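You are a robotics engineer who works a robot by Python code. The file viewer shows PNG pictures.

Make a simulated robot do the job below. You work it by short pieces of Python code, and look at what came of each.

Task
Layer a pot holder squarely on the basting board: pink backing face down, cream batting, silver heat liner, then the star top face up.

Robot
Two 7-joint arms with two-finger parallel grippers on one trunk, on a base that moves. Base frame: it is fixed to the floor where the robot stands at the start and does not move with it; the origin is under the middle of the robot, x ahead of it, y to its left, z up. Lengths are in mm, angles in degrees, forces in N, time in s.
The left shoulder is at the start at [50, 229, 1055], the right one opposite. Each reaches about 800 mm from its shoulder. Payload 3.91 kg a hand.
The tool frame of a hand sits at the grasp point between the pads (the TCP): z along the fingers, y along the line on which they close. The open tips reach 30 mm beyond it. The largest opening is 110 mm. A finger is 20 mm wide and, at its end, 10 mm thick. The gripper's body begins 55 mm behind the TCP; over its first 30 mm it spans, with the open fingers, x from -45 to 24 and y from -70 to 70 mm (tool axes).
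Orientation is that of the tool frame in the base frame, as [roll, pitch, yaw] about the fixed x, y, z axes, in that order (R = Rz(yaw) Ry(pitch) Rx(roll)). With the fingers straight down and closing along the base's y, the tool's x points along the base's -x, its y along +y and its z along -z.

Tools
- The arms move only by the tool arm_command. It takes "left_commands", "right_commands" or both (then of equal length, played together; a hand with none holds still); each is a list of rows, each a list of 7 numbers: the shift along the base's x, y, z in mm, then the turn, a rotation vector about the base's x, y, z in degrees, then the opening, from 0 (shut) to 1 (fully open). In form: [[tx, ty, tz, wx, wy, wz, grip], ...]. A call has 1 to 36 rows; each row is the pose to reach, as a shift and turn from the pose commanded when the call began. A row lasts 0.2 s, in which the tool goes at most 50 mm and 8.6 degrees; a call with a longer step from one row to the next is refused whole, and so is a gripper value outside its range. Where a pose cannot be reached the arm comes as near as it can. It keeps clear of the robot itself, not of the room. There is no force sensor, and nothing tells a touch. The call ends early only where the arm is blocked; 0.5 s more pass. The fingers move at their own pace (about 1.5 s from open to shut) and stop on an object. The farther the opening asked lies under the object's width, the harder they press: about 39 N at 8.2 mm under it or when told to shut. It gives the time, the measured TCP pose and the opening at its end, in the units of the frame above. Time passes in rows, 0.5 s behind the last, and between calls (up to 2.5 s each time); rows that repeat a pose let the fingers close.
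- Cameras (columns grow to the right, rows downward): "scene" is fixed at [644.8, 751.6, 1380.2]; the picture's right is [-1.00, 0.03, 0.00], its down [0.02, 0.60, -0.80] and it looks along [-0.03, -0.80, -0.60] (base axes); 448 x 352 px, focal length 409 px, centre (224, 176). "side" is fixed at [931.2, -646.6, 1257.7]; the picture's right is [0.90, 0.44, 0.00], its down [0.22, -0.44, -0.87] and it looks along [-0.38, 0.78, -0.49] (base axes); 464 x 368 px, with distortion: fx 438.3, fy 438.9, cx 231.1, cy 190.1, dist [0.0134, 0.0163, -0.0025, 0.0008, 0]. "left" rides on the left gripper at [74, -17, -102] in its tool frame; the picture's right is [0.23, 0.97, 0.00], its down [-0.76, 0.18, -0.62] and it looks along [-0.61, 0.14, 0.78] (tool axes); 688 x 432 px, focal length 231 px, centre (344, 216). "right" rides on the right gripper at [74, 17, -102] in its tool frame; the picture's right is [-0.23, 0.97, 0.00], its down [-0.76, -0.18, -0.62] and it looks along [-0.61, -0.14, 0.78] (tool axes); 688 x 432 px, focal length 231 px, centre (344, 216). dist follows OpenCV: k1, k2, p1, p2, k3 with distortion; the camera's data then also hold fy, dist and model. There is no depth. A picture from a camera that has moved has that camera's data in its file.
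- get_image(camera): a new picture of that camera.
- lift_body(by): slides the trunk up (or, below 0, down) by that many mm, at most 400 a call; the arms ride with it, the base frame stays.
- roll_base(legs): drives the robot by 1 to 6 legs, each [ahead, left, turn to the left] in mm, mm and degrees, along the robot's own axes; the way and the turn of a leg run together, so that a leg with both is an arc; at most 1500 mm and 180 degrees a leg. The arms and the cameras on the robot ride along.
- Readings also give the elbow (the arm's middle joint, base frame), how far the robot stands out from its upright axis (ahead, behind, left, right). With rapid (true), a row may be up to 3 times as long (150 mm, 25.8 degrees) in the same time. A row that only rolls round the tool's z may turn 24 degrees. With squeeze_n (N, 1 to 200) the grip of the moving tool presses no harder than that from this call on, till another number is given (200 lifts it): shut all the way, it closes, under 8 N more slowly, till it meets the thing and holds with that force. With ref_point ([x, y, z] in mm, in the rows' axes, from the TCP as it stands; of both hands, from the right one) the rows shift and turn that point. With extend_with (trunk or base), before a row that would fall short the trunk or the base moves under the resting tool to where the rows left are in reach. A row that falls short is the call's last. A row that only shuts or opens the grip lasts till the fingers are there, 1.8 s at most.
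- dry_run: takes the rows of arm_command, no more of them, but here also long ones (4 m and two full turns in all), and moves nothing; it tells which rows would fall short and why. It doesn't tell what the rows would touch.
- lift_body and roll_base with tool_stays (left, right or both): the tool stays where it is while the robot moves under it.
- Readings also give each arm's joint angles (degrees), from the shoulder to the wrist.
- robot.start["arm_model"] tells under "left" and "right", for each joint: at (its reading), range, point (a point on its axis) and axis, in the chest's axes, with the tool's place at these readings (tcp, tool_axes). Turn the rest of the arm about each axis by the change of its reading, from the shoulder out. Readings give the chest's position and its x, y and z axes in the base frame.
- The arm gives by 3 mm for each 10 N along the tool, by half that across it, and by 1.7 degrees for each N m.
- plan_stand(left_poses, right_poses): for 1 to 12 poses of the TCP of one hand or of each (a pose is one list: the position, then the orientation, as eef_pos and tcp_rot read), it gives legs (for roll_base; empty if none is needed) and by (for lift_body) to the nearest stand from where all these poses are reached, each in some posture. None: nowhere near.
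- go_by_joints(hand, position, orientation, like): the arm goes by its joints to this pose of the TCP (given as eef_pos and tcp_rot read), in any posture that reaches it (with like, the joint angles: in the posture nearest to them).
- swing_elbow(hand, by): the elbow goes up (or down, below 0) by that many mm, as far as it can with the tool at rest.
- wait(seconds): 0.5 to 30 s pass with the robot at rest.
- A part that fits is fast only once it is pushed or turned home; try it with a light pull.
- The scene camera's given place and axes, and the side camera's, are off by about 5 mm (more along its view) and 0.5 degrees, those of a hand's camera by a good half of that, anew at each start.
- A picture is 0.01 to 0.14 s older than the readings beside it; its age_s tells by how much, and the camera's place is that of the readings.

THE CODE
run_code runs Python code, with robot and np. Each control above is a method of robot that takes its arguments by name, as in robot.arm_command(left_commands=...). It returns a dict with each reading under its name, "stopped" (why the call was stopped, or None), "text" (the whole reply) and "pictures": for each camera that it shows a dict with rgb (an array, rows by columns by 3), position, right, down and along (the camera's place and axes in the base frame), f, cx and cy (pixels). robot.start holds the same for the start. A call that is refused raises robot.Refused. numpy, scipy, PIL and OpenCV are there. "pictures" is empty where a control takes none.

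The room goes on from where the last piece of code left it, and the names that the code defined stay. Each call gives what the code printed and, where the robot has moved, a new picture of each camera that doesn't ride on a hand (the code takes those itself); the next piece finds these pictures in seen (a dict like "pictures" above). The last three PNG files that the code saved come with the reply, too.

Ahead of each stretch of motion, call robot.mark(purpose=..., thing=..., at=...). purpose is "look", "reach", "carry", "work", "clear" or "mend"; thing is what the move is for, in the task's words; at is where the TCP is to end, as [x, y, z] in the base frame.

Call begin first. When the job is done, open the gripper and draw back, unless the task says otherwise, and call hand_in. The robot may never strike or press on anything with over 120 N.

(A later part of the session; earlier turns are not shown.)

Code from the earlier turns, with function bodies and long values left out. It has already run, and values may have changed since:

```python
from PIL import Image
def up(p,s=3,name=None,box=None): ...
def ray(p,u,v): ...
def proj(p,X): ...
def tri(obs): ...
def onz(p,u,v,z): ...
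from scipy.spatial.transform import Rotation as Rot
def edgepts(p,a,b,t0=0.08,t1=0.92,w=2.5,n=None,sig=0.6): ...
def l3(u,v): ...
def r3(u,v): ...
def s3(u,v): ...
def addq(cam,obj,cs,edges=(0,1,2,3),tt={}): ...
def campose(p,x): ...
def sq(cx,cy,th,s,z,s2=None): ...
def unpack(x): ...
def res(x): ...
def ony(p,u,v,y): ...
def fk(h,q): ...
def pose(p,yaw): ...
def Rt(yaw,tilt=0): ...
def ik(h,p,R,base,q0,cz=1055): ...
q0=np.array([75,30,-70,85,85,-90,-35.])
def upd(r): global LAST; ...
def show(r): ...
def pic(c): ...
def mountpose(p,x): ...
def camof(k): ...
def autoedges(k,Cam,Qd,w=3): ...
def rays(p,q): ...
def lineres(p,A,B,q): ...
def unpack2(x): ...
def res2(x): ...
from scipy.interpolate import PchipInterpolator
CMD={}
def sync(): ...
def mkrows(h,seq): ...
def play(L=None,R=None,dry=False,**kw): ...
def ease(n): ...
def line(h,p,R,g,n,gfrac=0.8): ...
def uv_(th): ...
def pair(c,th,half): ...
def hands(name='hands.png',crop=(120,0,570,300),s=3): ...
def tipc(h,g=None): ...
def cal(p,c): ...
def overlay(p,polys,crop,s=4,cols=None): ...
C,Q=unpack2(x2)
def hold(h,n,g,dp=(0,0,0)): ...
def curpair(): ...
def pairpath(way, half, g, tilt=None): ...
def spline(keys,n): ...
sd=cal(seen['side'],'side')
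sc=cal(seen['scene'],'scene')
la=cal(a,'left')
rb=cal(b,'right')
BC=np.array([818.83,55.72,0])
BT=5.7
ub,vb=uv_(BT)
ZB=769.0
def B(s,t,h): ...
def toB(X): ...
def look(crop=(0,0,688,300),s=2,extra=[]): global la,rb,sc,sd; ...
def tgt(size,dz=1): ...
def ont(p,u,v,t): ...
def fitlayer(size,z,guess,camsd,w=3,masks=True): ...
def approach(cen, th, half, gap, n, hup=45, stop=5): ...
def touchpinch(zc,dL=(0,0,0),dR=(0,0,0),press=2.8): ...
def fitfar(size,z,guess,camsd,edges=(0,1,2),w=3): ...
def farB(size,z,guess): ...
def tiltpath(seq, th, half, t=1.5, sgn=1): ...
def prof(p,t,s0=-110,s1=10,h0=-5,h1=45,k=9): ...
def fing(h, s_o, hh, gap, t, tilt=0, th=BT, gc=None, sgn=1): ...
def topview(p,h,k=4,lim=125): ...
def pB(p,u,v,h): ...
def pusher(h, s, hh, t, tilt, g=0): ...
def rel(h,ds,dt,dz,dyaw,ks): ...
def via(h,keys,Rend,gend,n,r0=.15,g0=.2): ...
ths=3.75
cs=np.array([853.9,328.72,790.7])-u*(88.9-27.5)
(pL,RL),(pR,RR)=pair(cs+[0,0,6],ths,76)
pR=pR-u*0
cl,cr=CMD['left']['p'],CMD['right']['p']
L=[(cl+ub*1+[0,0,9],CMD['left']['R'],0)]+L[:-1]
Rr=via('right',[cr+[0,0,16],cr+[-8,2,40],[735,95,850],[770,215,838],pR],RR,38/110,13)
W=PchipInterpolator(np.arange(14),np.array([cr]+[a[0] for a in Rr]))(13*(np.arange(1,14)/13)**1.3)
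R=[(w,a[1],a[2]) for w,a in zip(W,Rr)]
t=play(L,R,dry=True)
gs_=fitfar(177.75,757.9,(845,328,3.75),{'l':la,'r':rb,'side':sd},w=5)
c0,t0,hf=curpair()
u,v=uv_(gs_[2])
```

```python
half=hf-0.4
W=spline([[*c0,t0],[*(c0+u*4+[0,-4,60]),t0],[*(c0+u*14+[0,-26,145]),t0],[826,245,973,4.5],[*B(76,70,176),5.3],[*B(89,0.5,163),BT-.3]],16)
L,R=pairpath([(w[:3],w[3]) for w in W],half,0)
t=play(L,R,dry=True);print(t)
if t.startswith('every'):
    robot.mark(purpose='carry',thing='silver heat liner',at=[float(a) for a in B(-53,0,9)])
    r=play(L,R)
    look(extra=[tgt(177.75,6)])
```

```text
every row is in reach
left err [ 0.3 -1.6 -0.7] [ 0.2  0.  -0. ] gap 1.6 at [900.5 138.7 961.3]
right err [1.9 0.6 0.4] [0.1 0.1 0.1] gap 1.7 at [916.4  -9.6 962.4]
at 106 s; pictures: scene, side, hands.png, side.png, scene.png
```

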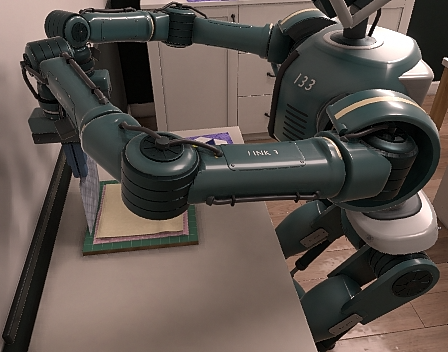

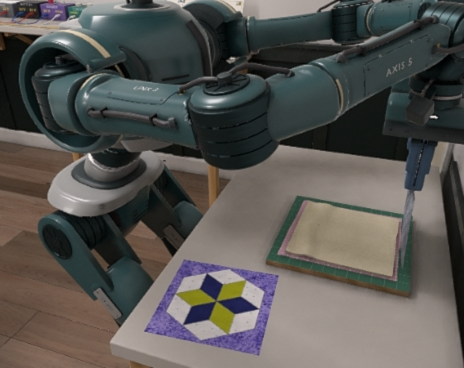

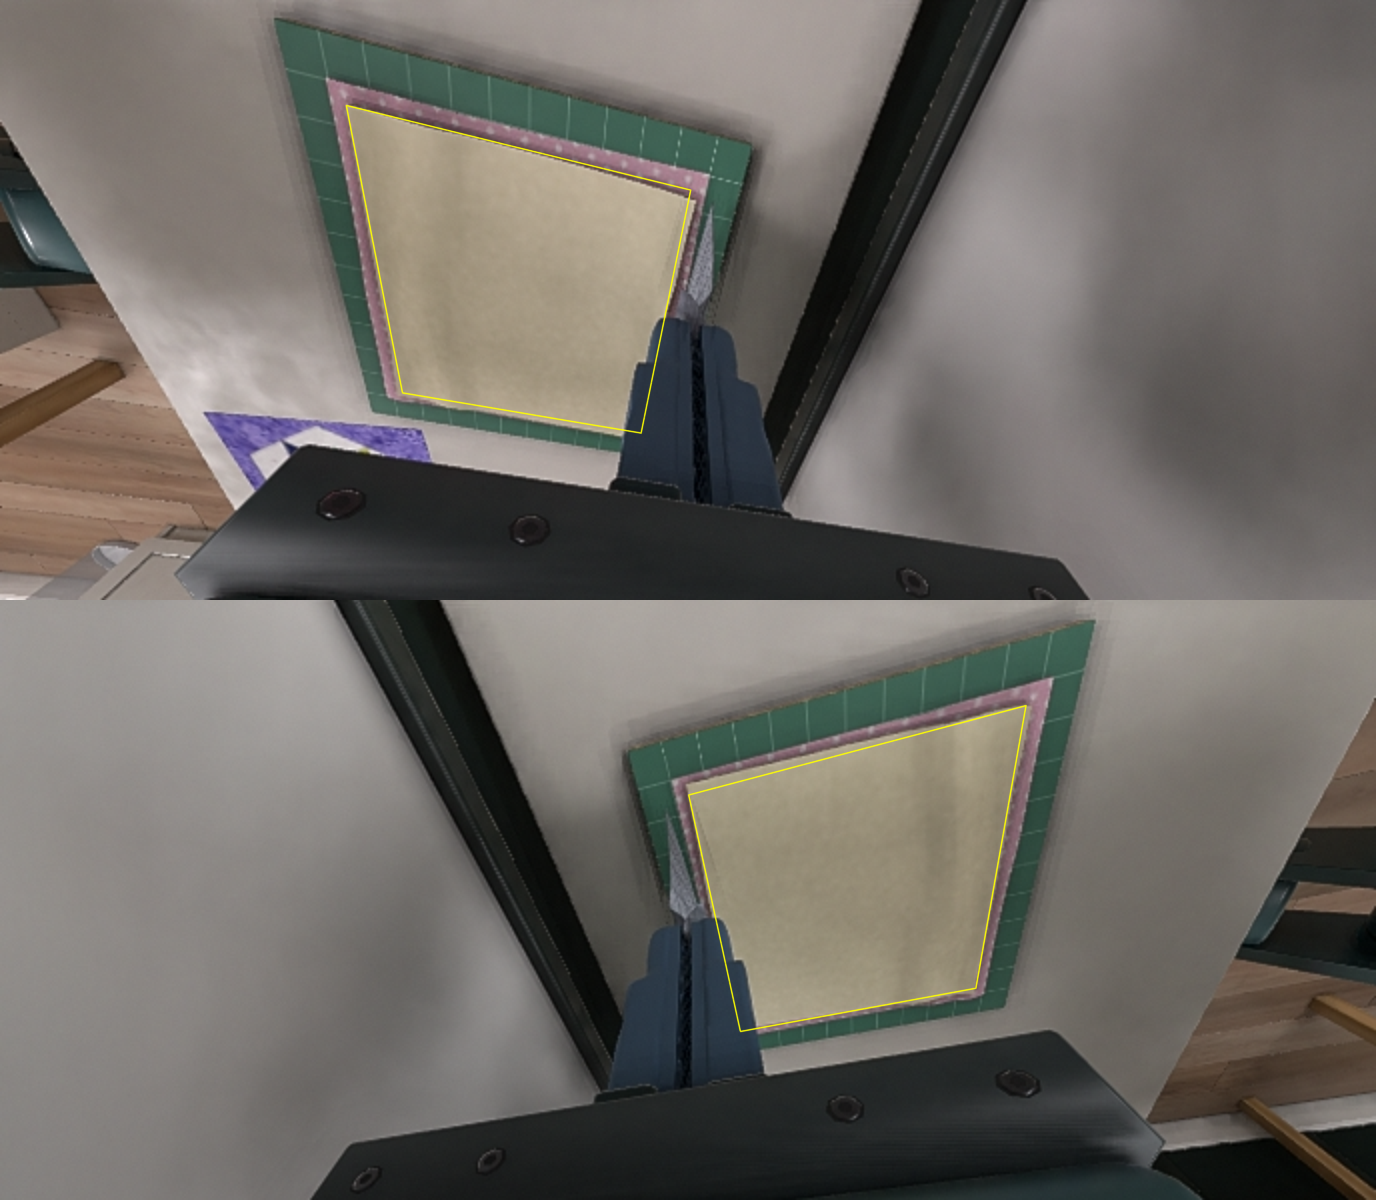

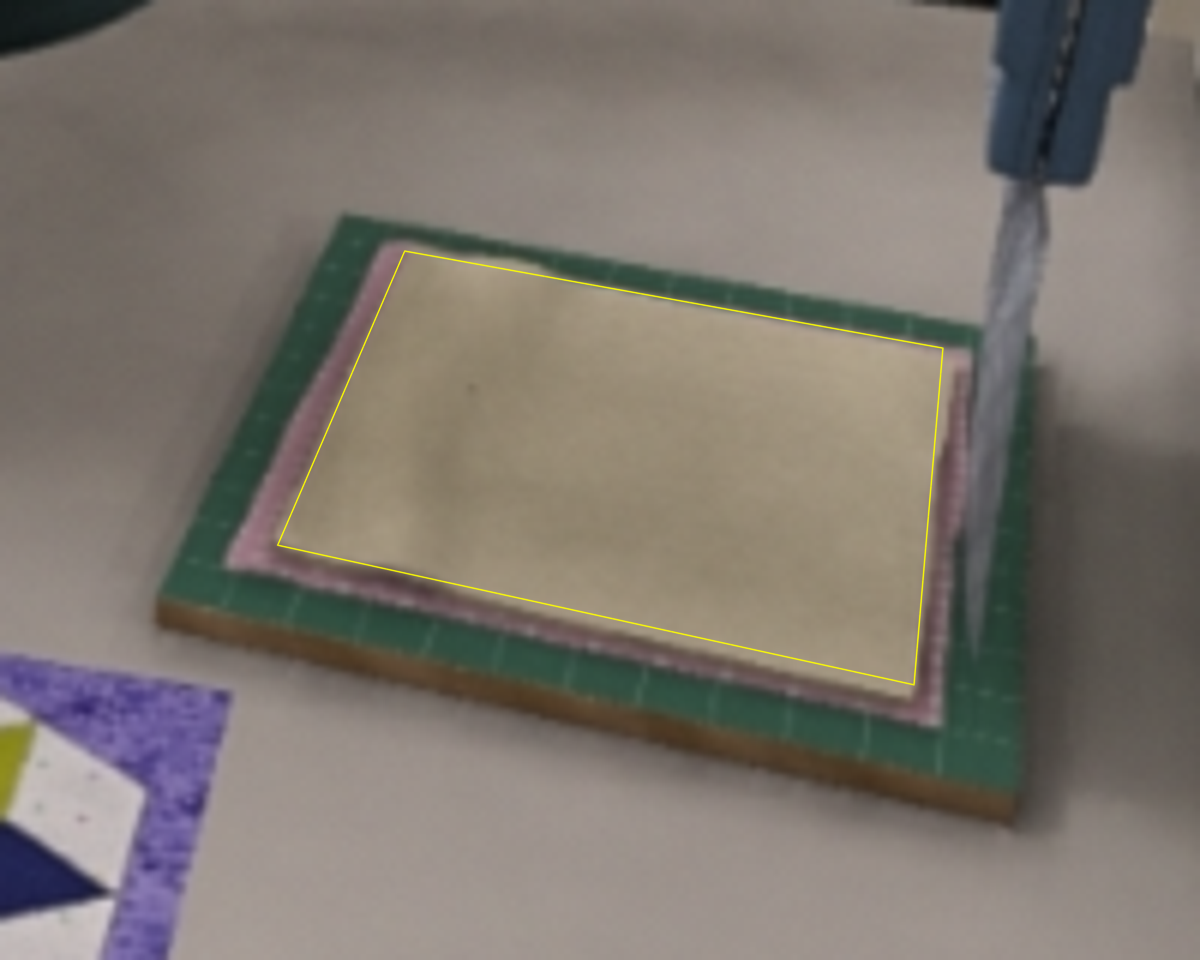

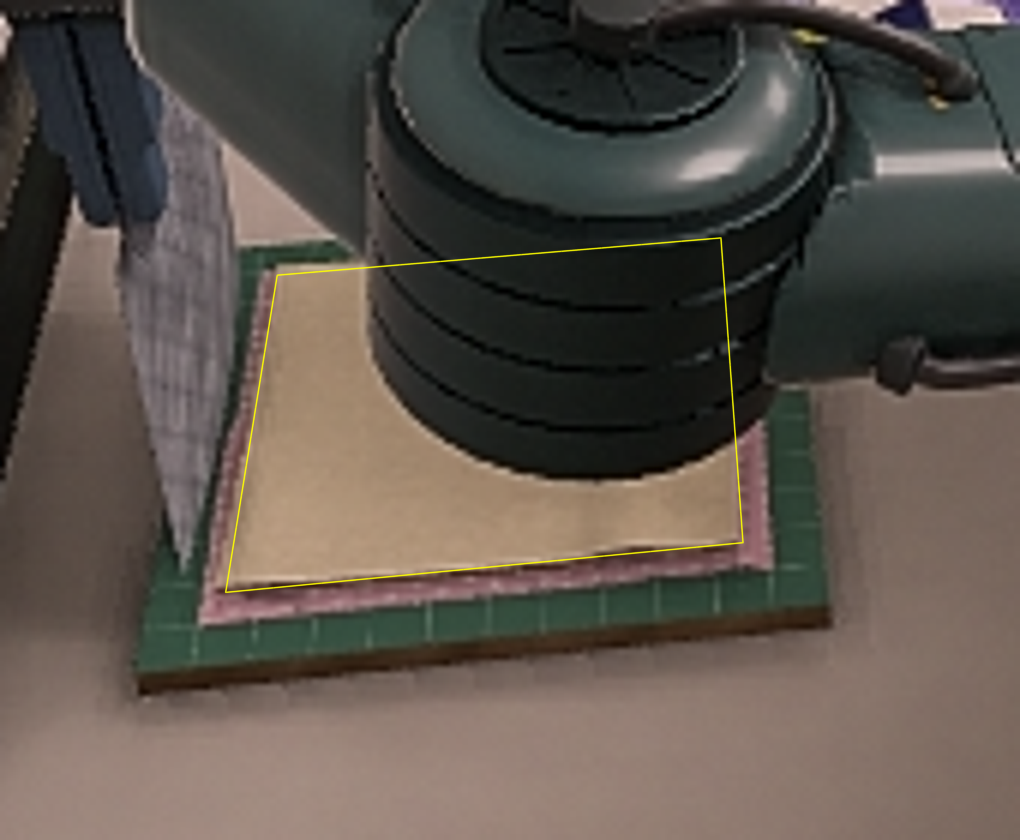

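```python
for nm,ob in(('L',[(la,712/2,205/2),(sc,60+184/6,140+574/6)]),('R',[(rb,667/2,212/2),(sd,240+974/6,160+662/6)])):
    X,e=tri(ob);print(nm,toB(X).round(1),e)
print('pink',pB(la,326/2,78/2,1),pB(la,709/2,174/2,1),pB(rb,1053/2,77/2,1),pB(rb,672/2,181/2,1))
print('cream',pB(la,348/2,105/2,6),pB(la,695/2,200/2,5.3),pB(rb,1027/2,104/2,6),pB(rb,686/2,185/2,5.3))
print('board',pB(la,274/2,19/2,0),pB(la,751/2,145/2,0),pB(rb,1095/2,22/2,0),pB(rb,627/2,152/2,0))
Image.fromarray(np.hstack([topview(la,5,3),topview(rb,5,3)])).save('a.png')
Image.fromarray(np.hstack([overlay(la,[],(320,125,375,180),12),overlay(rb,[],(315,125,370,180),12)])).save('o.png')
```

```text
L [101.7  85.6  13.5] [0.1, 0.1]
R [102.4 -85.1  15.1] [0.0, 0.0]
pink [-99.   97.8] [97.3 98. ] [-102.4  -97.5] [ 96.7 -97.2]
cream [-88.   89.3] [92.4 84.3] [-89.2 -89.5] [ 89.2 -94.1]
board [-117.6  116.1] [116.  116.2] [-117.4 -115.3] [ 117.3 -116.6]
at 106 s; pictures: a.png, o.png
```

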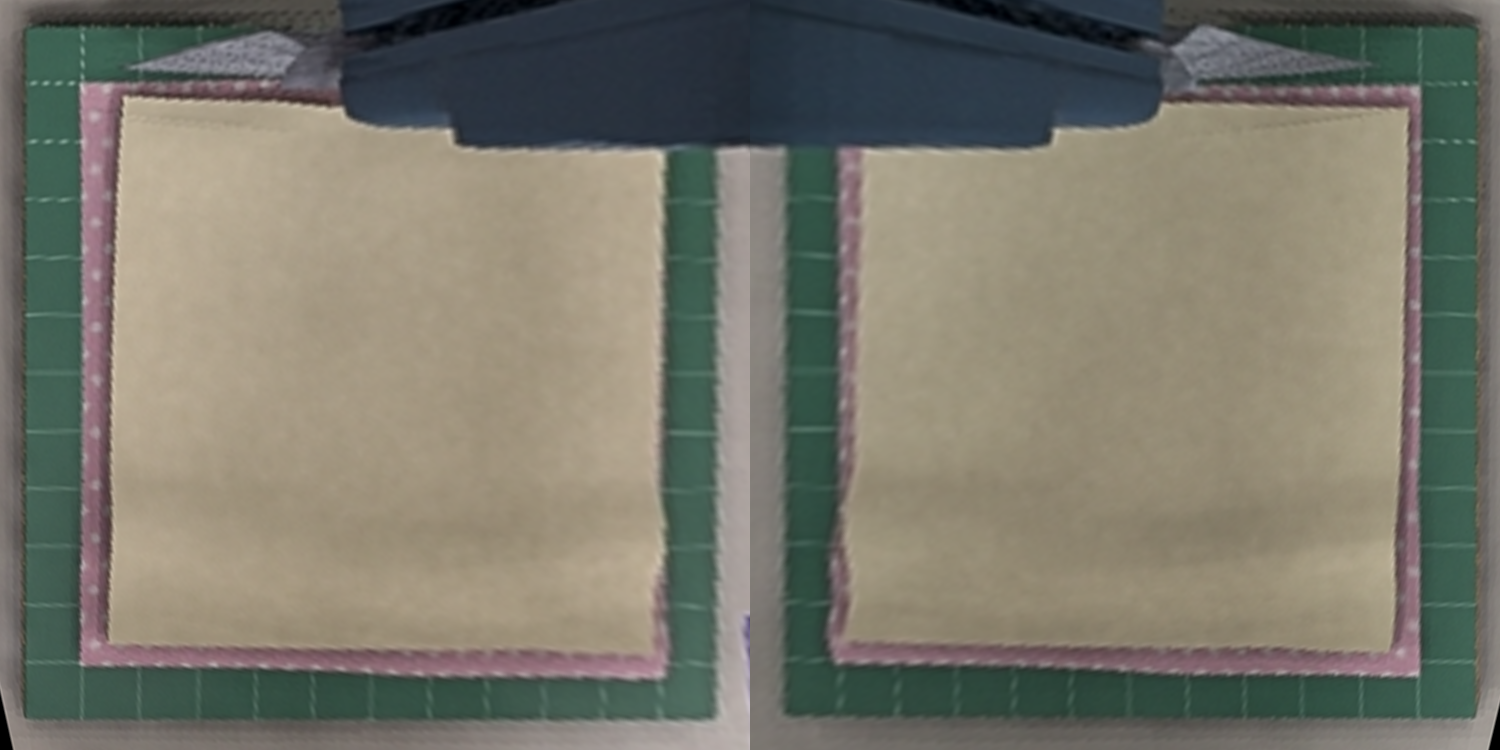

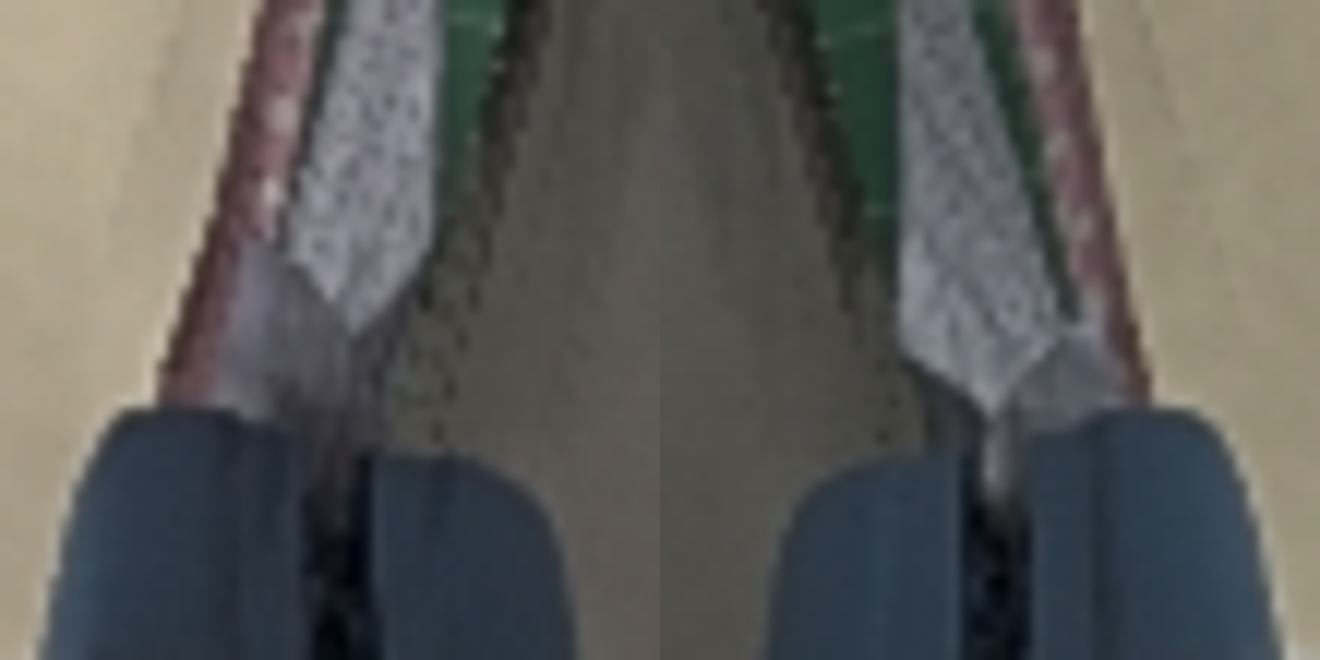

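```python
K=[(89,163,0),(76,159,0),(71,153.5,0),(60,144,0),(42,124,0),(15,95,5),(-11,66,14),(-30,42,22),(-42.5,22,25)]
W=spline([(s,h,0,a) for s,h,a in K],18)
L,R=tiltpath([(s+.8,h,a,0,1.6) for s,h,_,a in W],BT-1.1,half,t=-1.3)
t=play(L,R,dry=True);print(t)
if t.startswith('every'):
    r=play(L,R)
    def tgt2(size,dz,g=(0,-1.5,-.7)): return sq(*(BC+ub*g[0]+vb*g[1])[:2],BT+g[2],size,ZB+dz)
    look(extra=[tgt2(177.75,6.3)])
    Image.fromarray(np.vstack([prof(la,86,s1=30,k=8),prof(rb,-87,s1=30,k=8),prof(sd,-87,s1=30,k=8)])).save('scene.png')
```

```text
every row is in reach
left err [ 0.3 -0.3 -0.1] [0.  0.  0.1] gap 1.6 at [783.6 126.3 818.4]
right err [1.6 0.8 0.6] [0.1 0.1 0.1] gap 1.7 at [797.  -23.3 819.1]
at 110 s; pictures: scene, side, hands.png, side.png, scene.png
```

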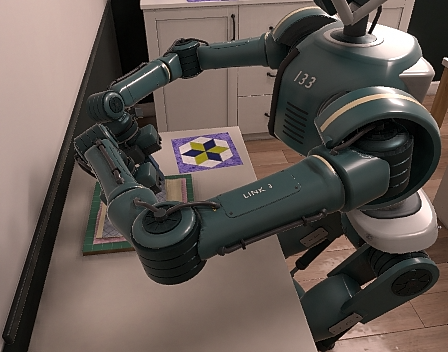

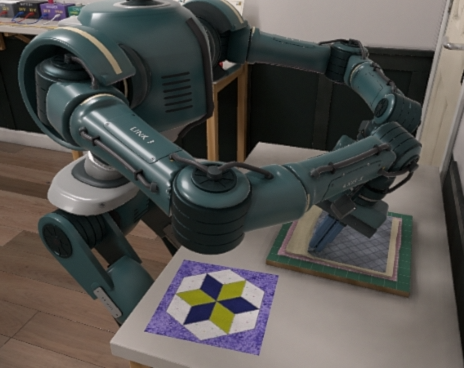

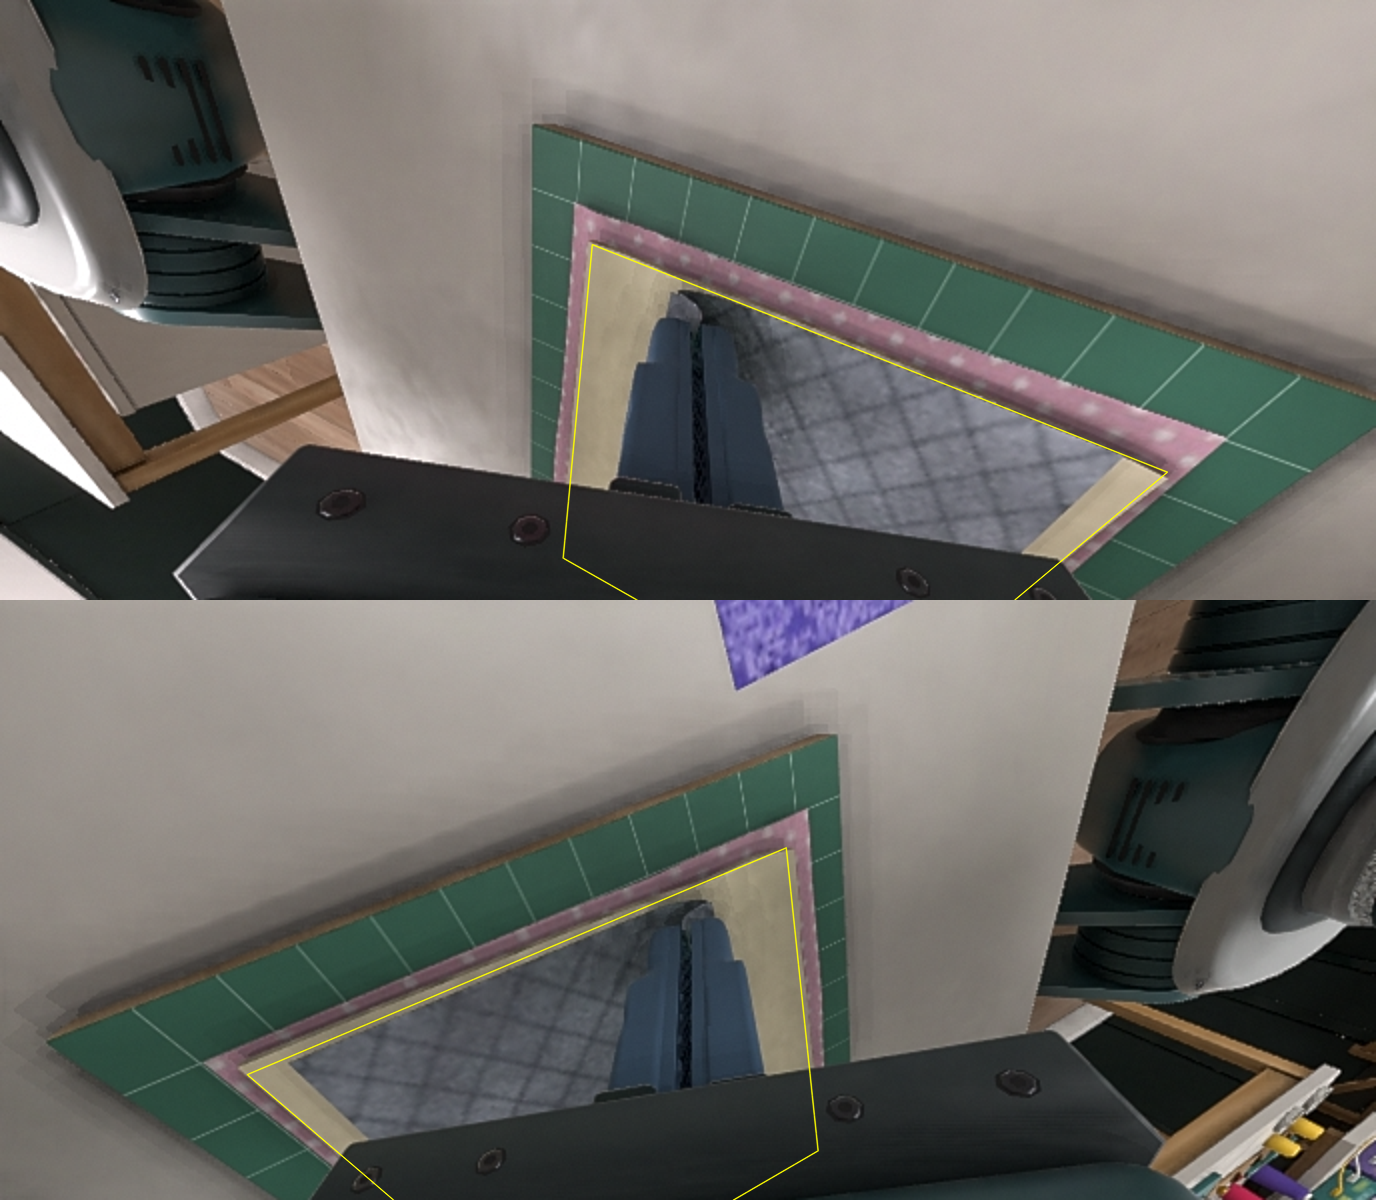

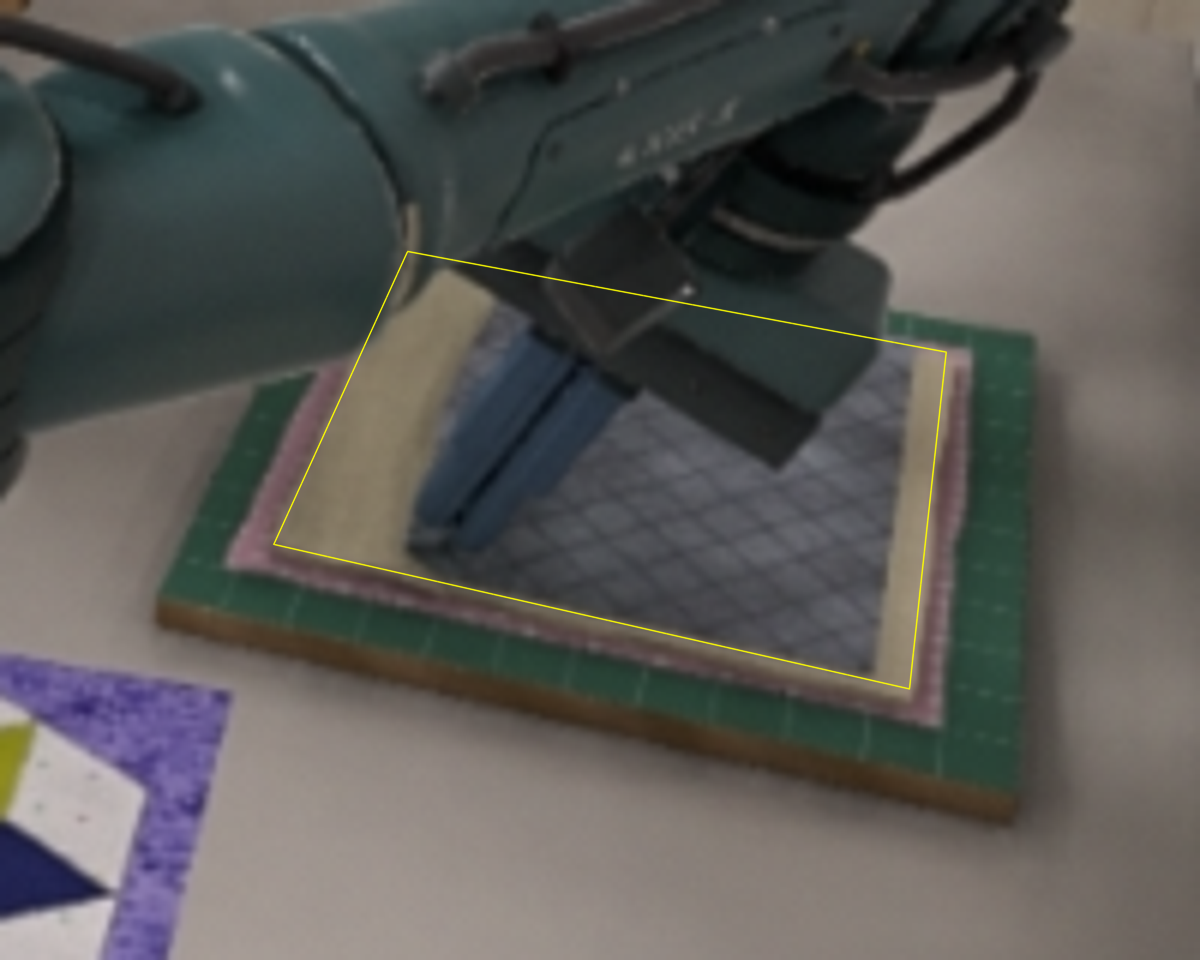

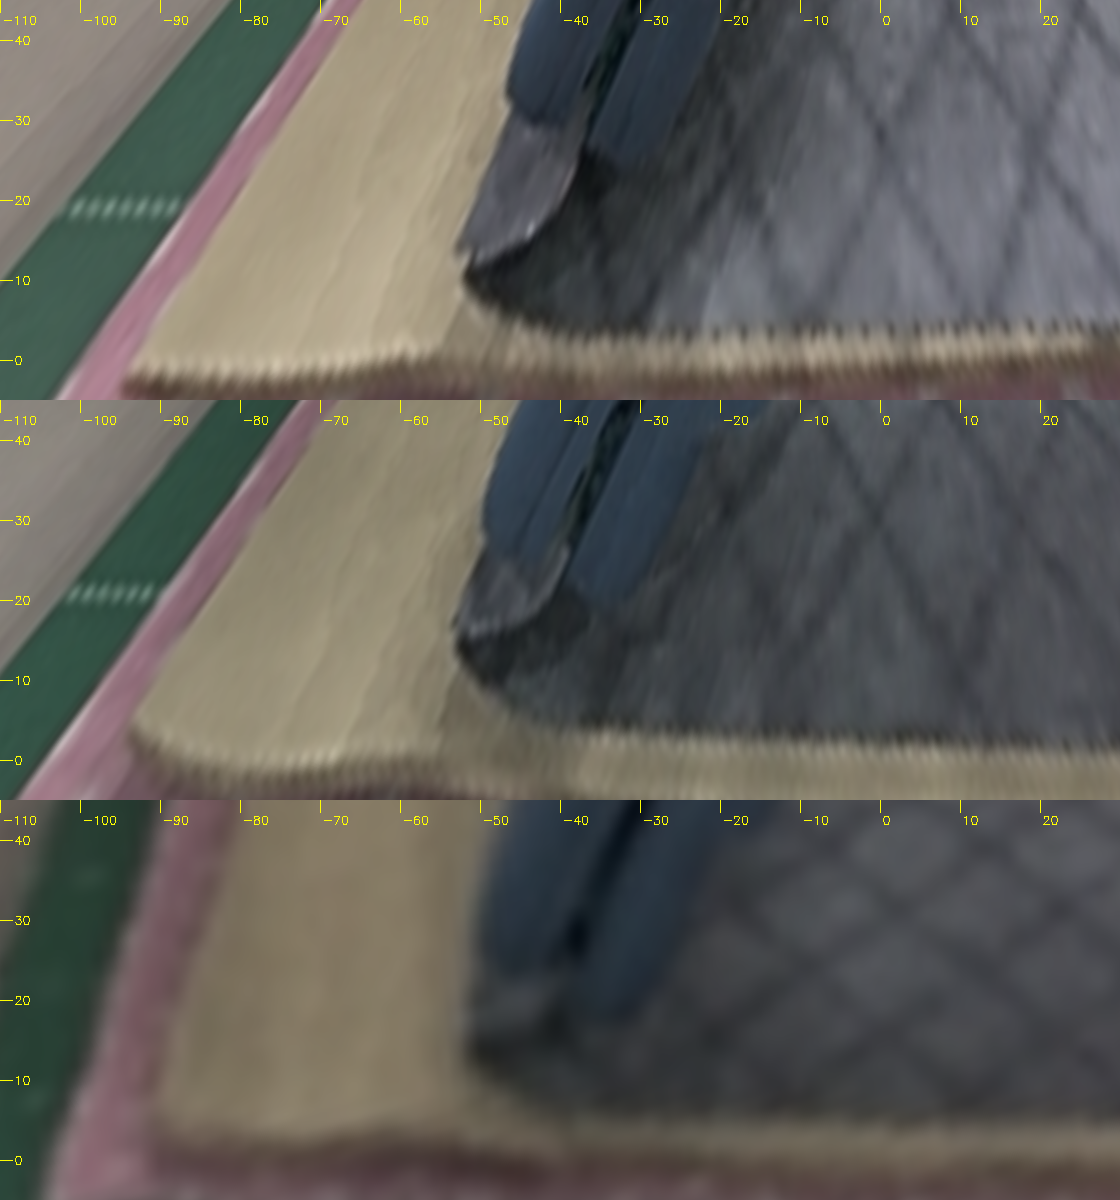

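```python
print('far corners',pB(la,1125/2,459/2,6.3),pB(rb,288/2,463/2,6.3),pB(sd,240+874/6,160+672/6,6.3))
K=[(-42.5,22,25),(-20,57,16),(22,103,5),(62,146,0),(80,160,0)]
W=spline([(s,h,0,a) for s,h,a in K],11)
L,R=tiltpath([(s+.8,h,a,0,1.6) for s,h,_,a in W],BT-1.1,half,t=-2.3)
robot.mark(purpose='mend',thing='silver heat liner',at=[float(a) for a in B(-53,0,9)])
r=play(L,R)
look(extra=[tgt2(177.75,6.3)])
```

```text
far corners [80.4 85.5] [ 78.1 -89.8] [ 78.3 -87.4]
left err [ 0.1 -1.5  0.1] [0.2 0.  0.1] gap 1.6 at [892.7 135.2 959.1]
right err [1.5 0.6 0.6] [-0.   0.2  0.1] gap 1.7 at [906.2 -13.3 959.6]
at 113 s; pictures: scene, side, hands.png, side.png, scene.png
```

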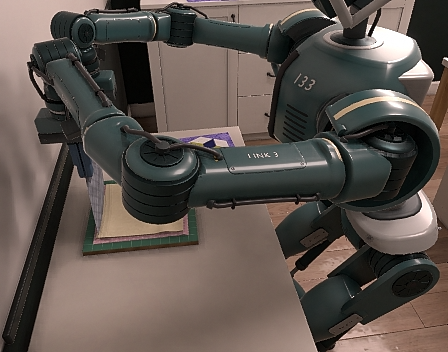

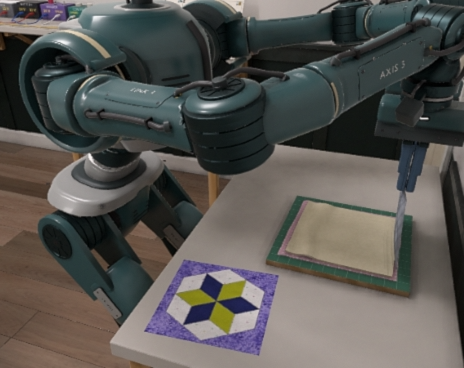

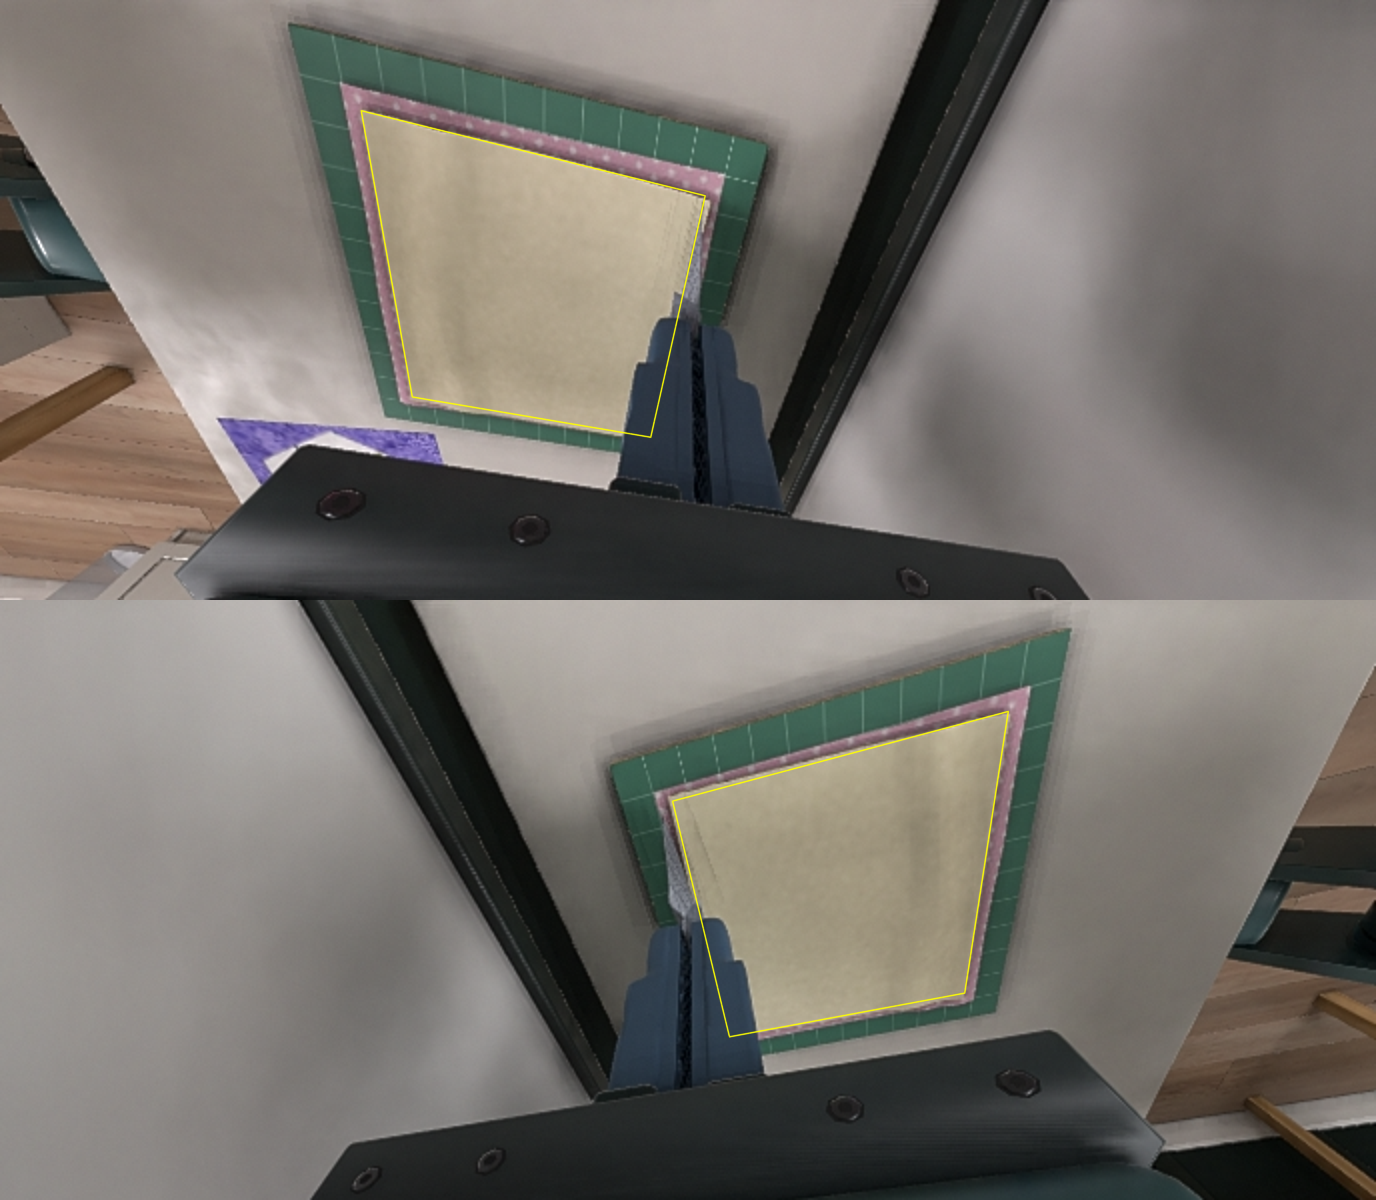

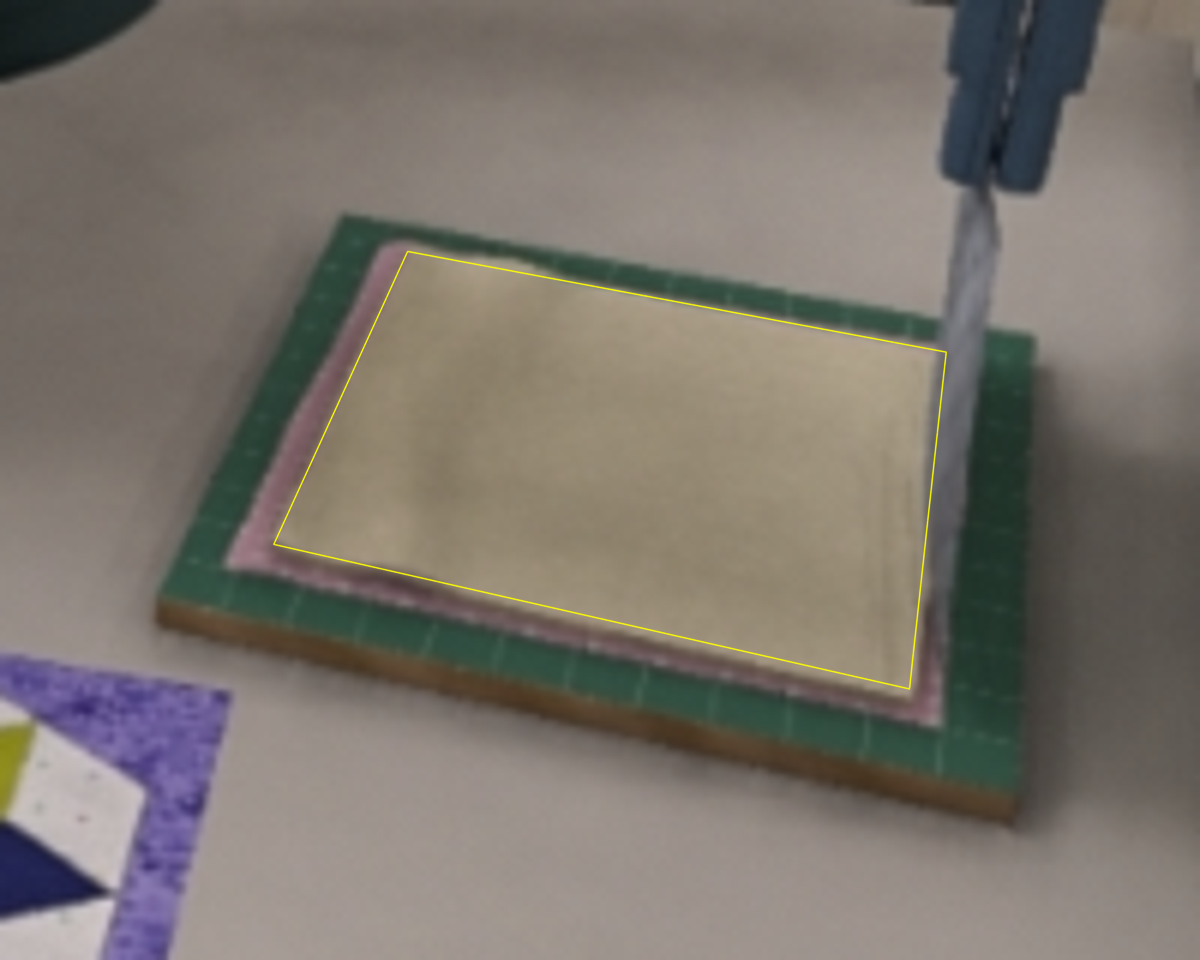

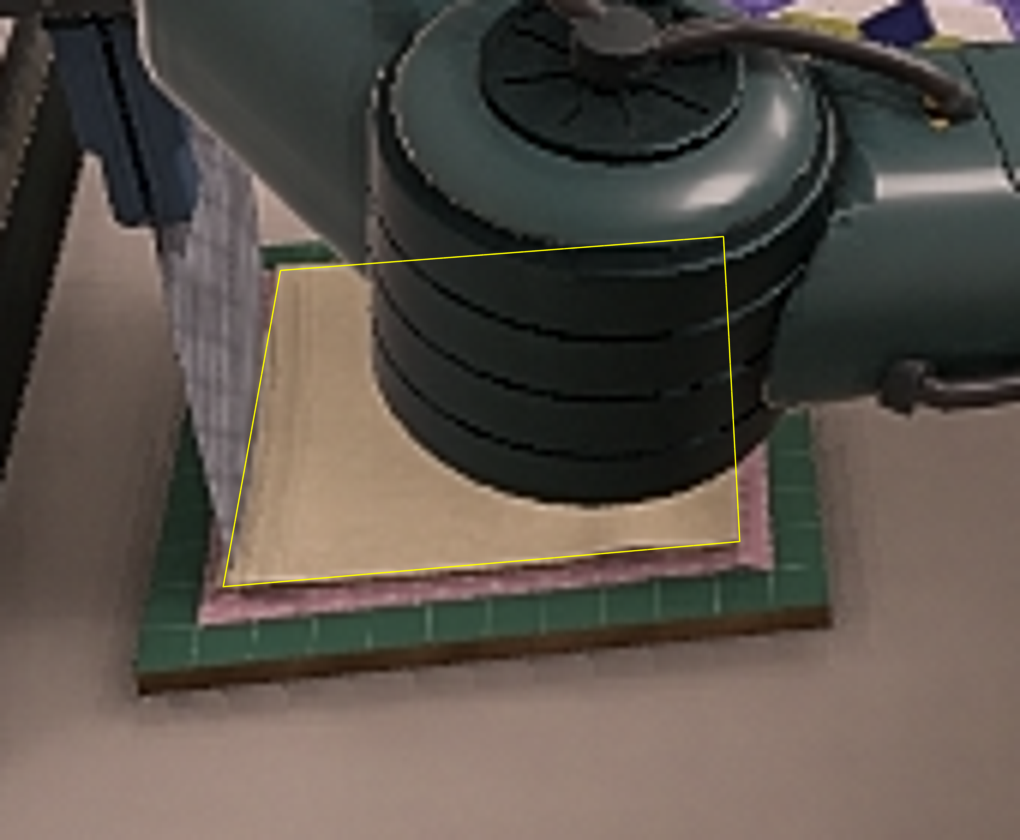

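```python
K=[(72,143,0),(54,123,0),(26,94,5),(-2,65,14),(-25,42,22),(-41,22,25)]
W=np.vstack([[(85,158,0,0),(84,153,0,0),(79,148,0,0),(72,142.5,0,0)],spline([(s,h,0,a) for s,h,a in K],12)])
L,R=tiltpath([(s+.8,h,a,0,1.6) for s,h,_,a in W],BT-1.1,half,t=-1.6)
r=play(L,R)
look(extra=[tgt2(177.75,6.3)])
Image.fromarray(np.vstack([prof(la,86,s1=30,k=8),prof(rb,-87,s1=30,k=8),prof(sd,-87,s1=30,k=8)])).save('scene.png')
```

```text
left err [-1.  -0.5 -0.6] [ 0.1 -0.1 -0. ] gap 1.6 at [783.8 125.9 817.9]
right err [ 2.  -0.8  0.2] [0.2 0.1 0. ] gap 1.7 at [799.  -25.  818.7]
at 117 s; pictures: scene, side, hands.png, side.png, scene.png
```

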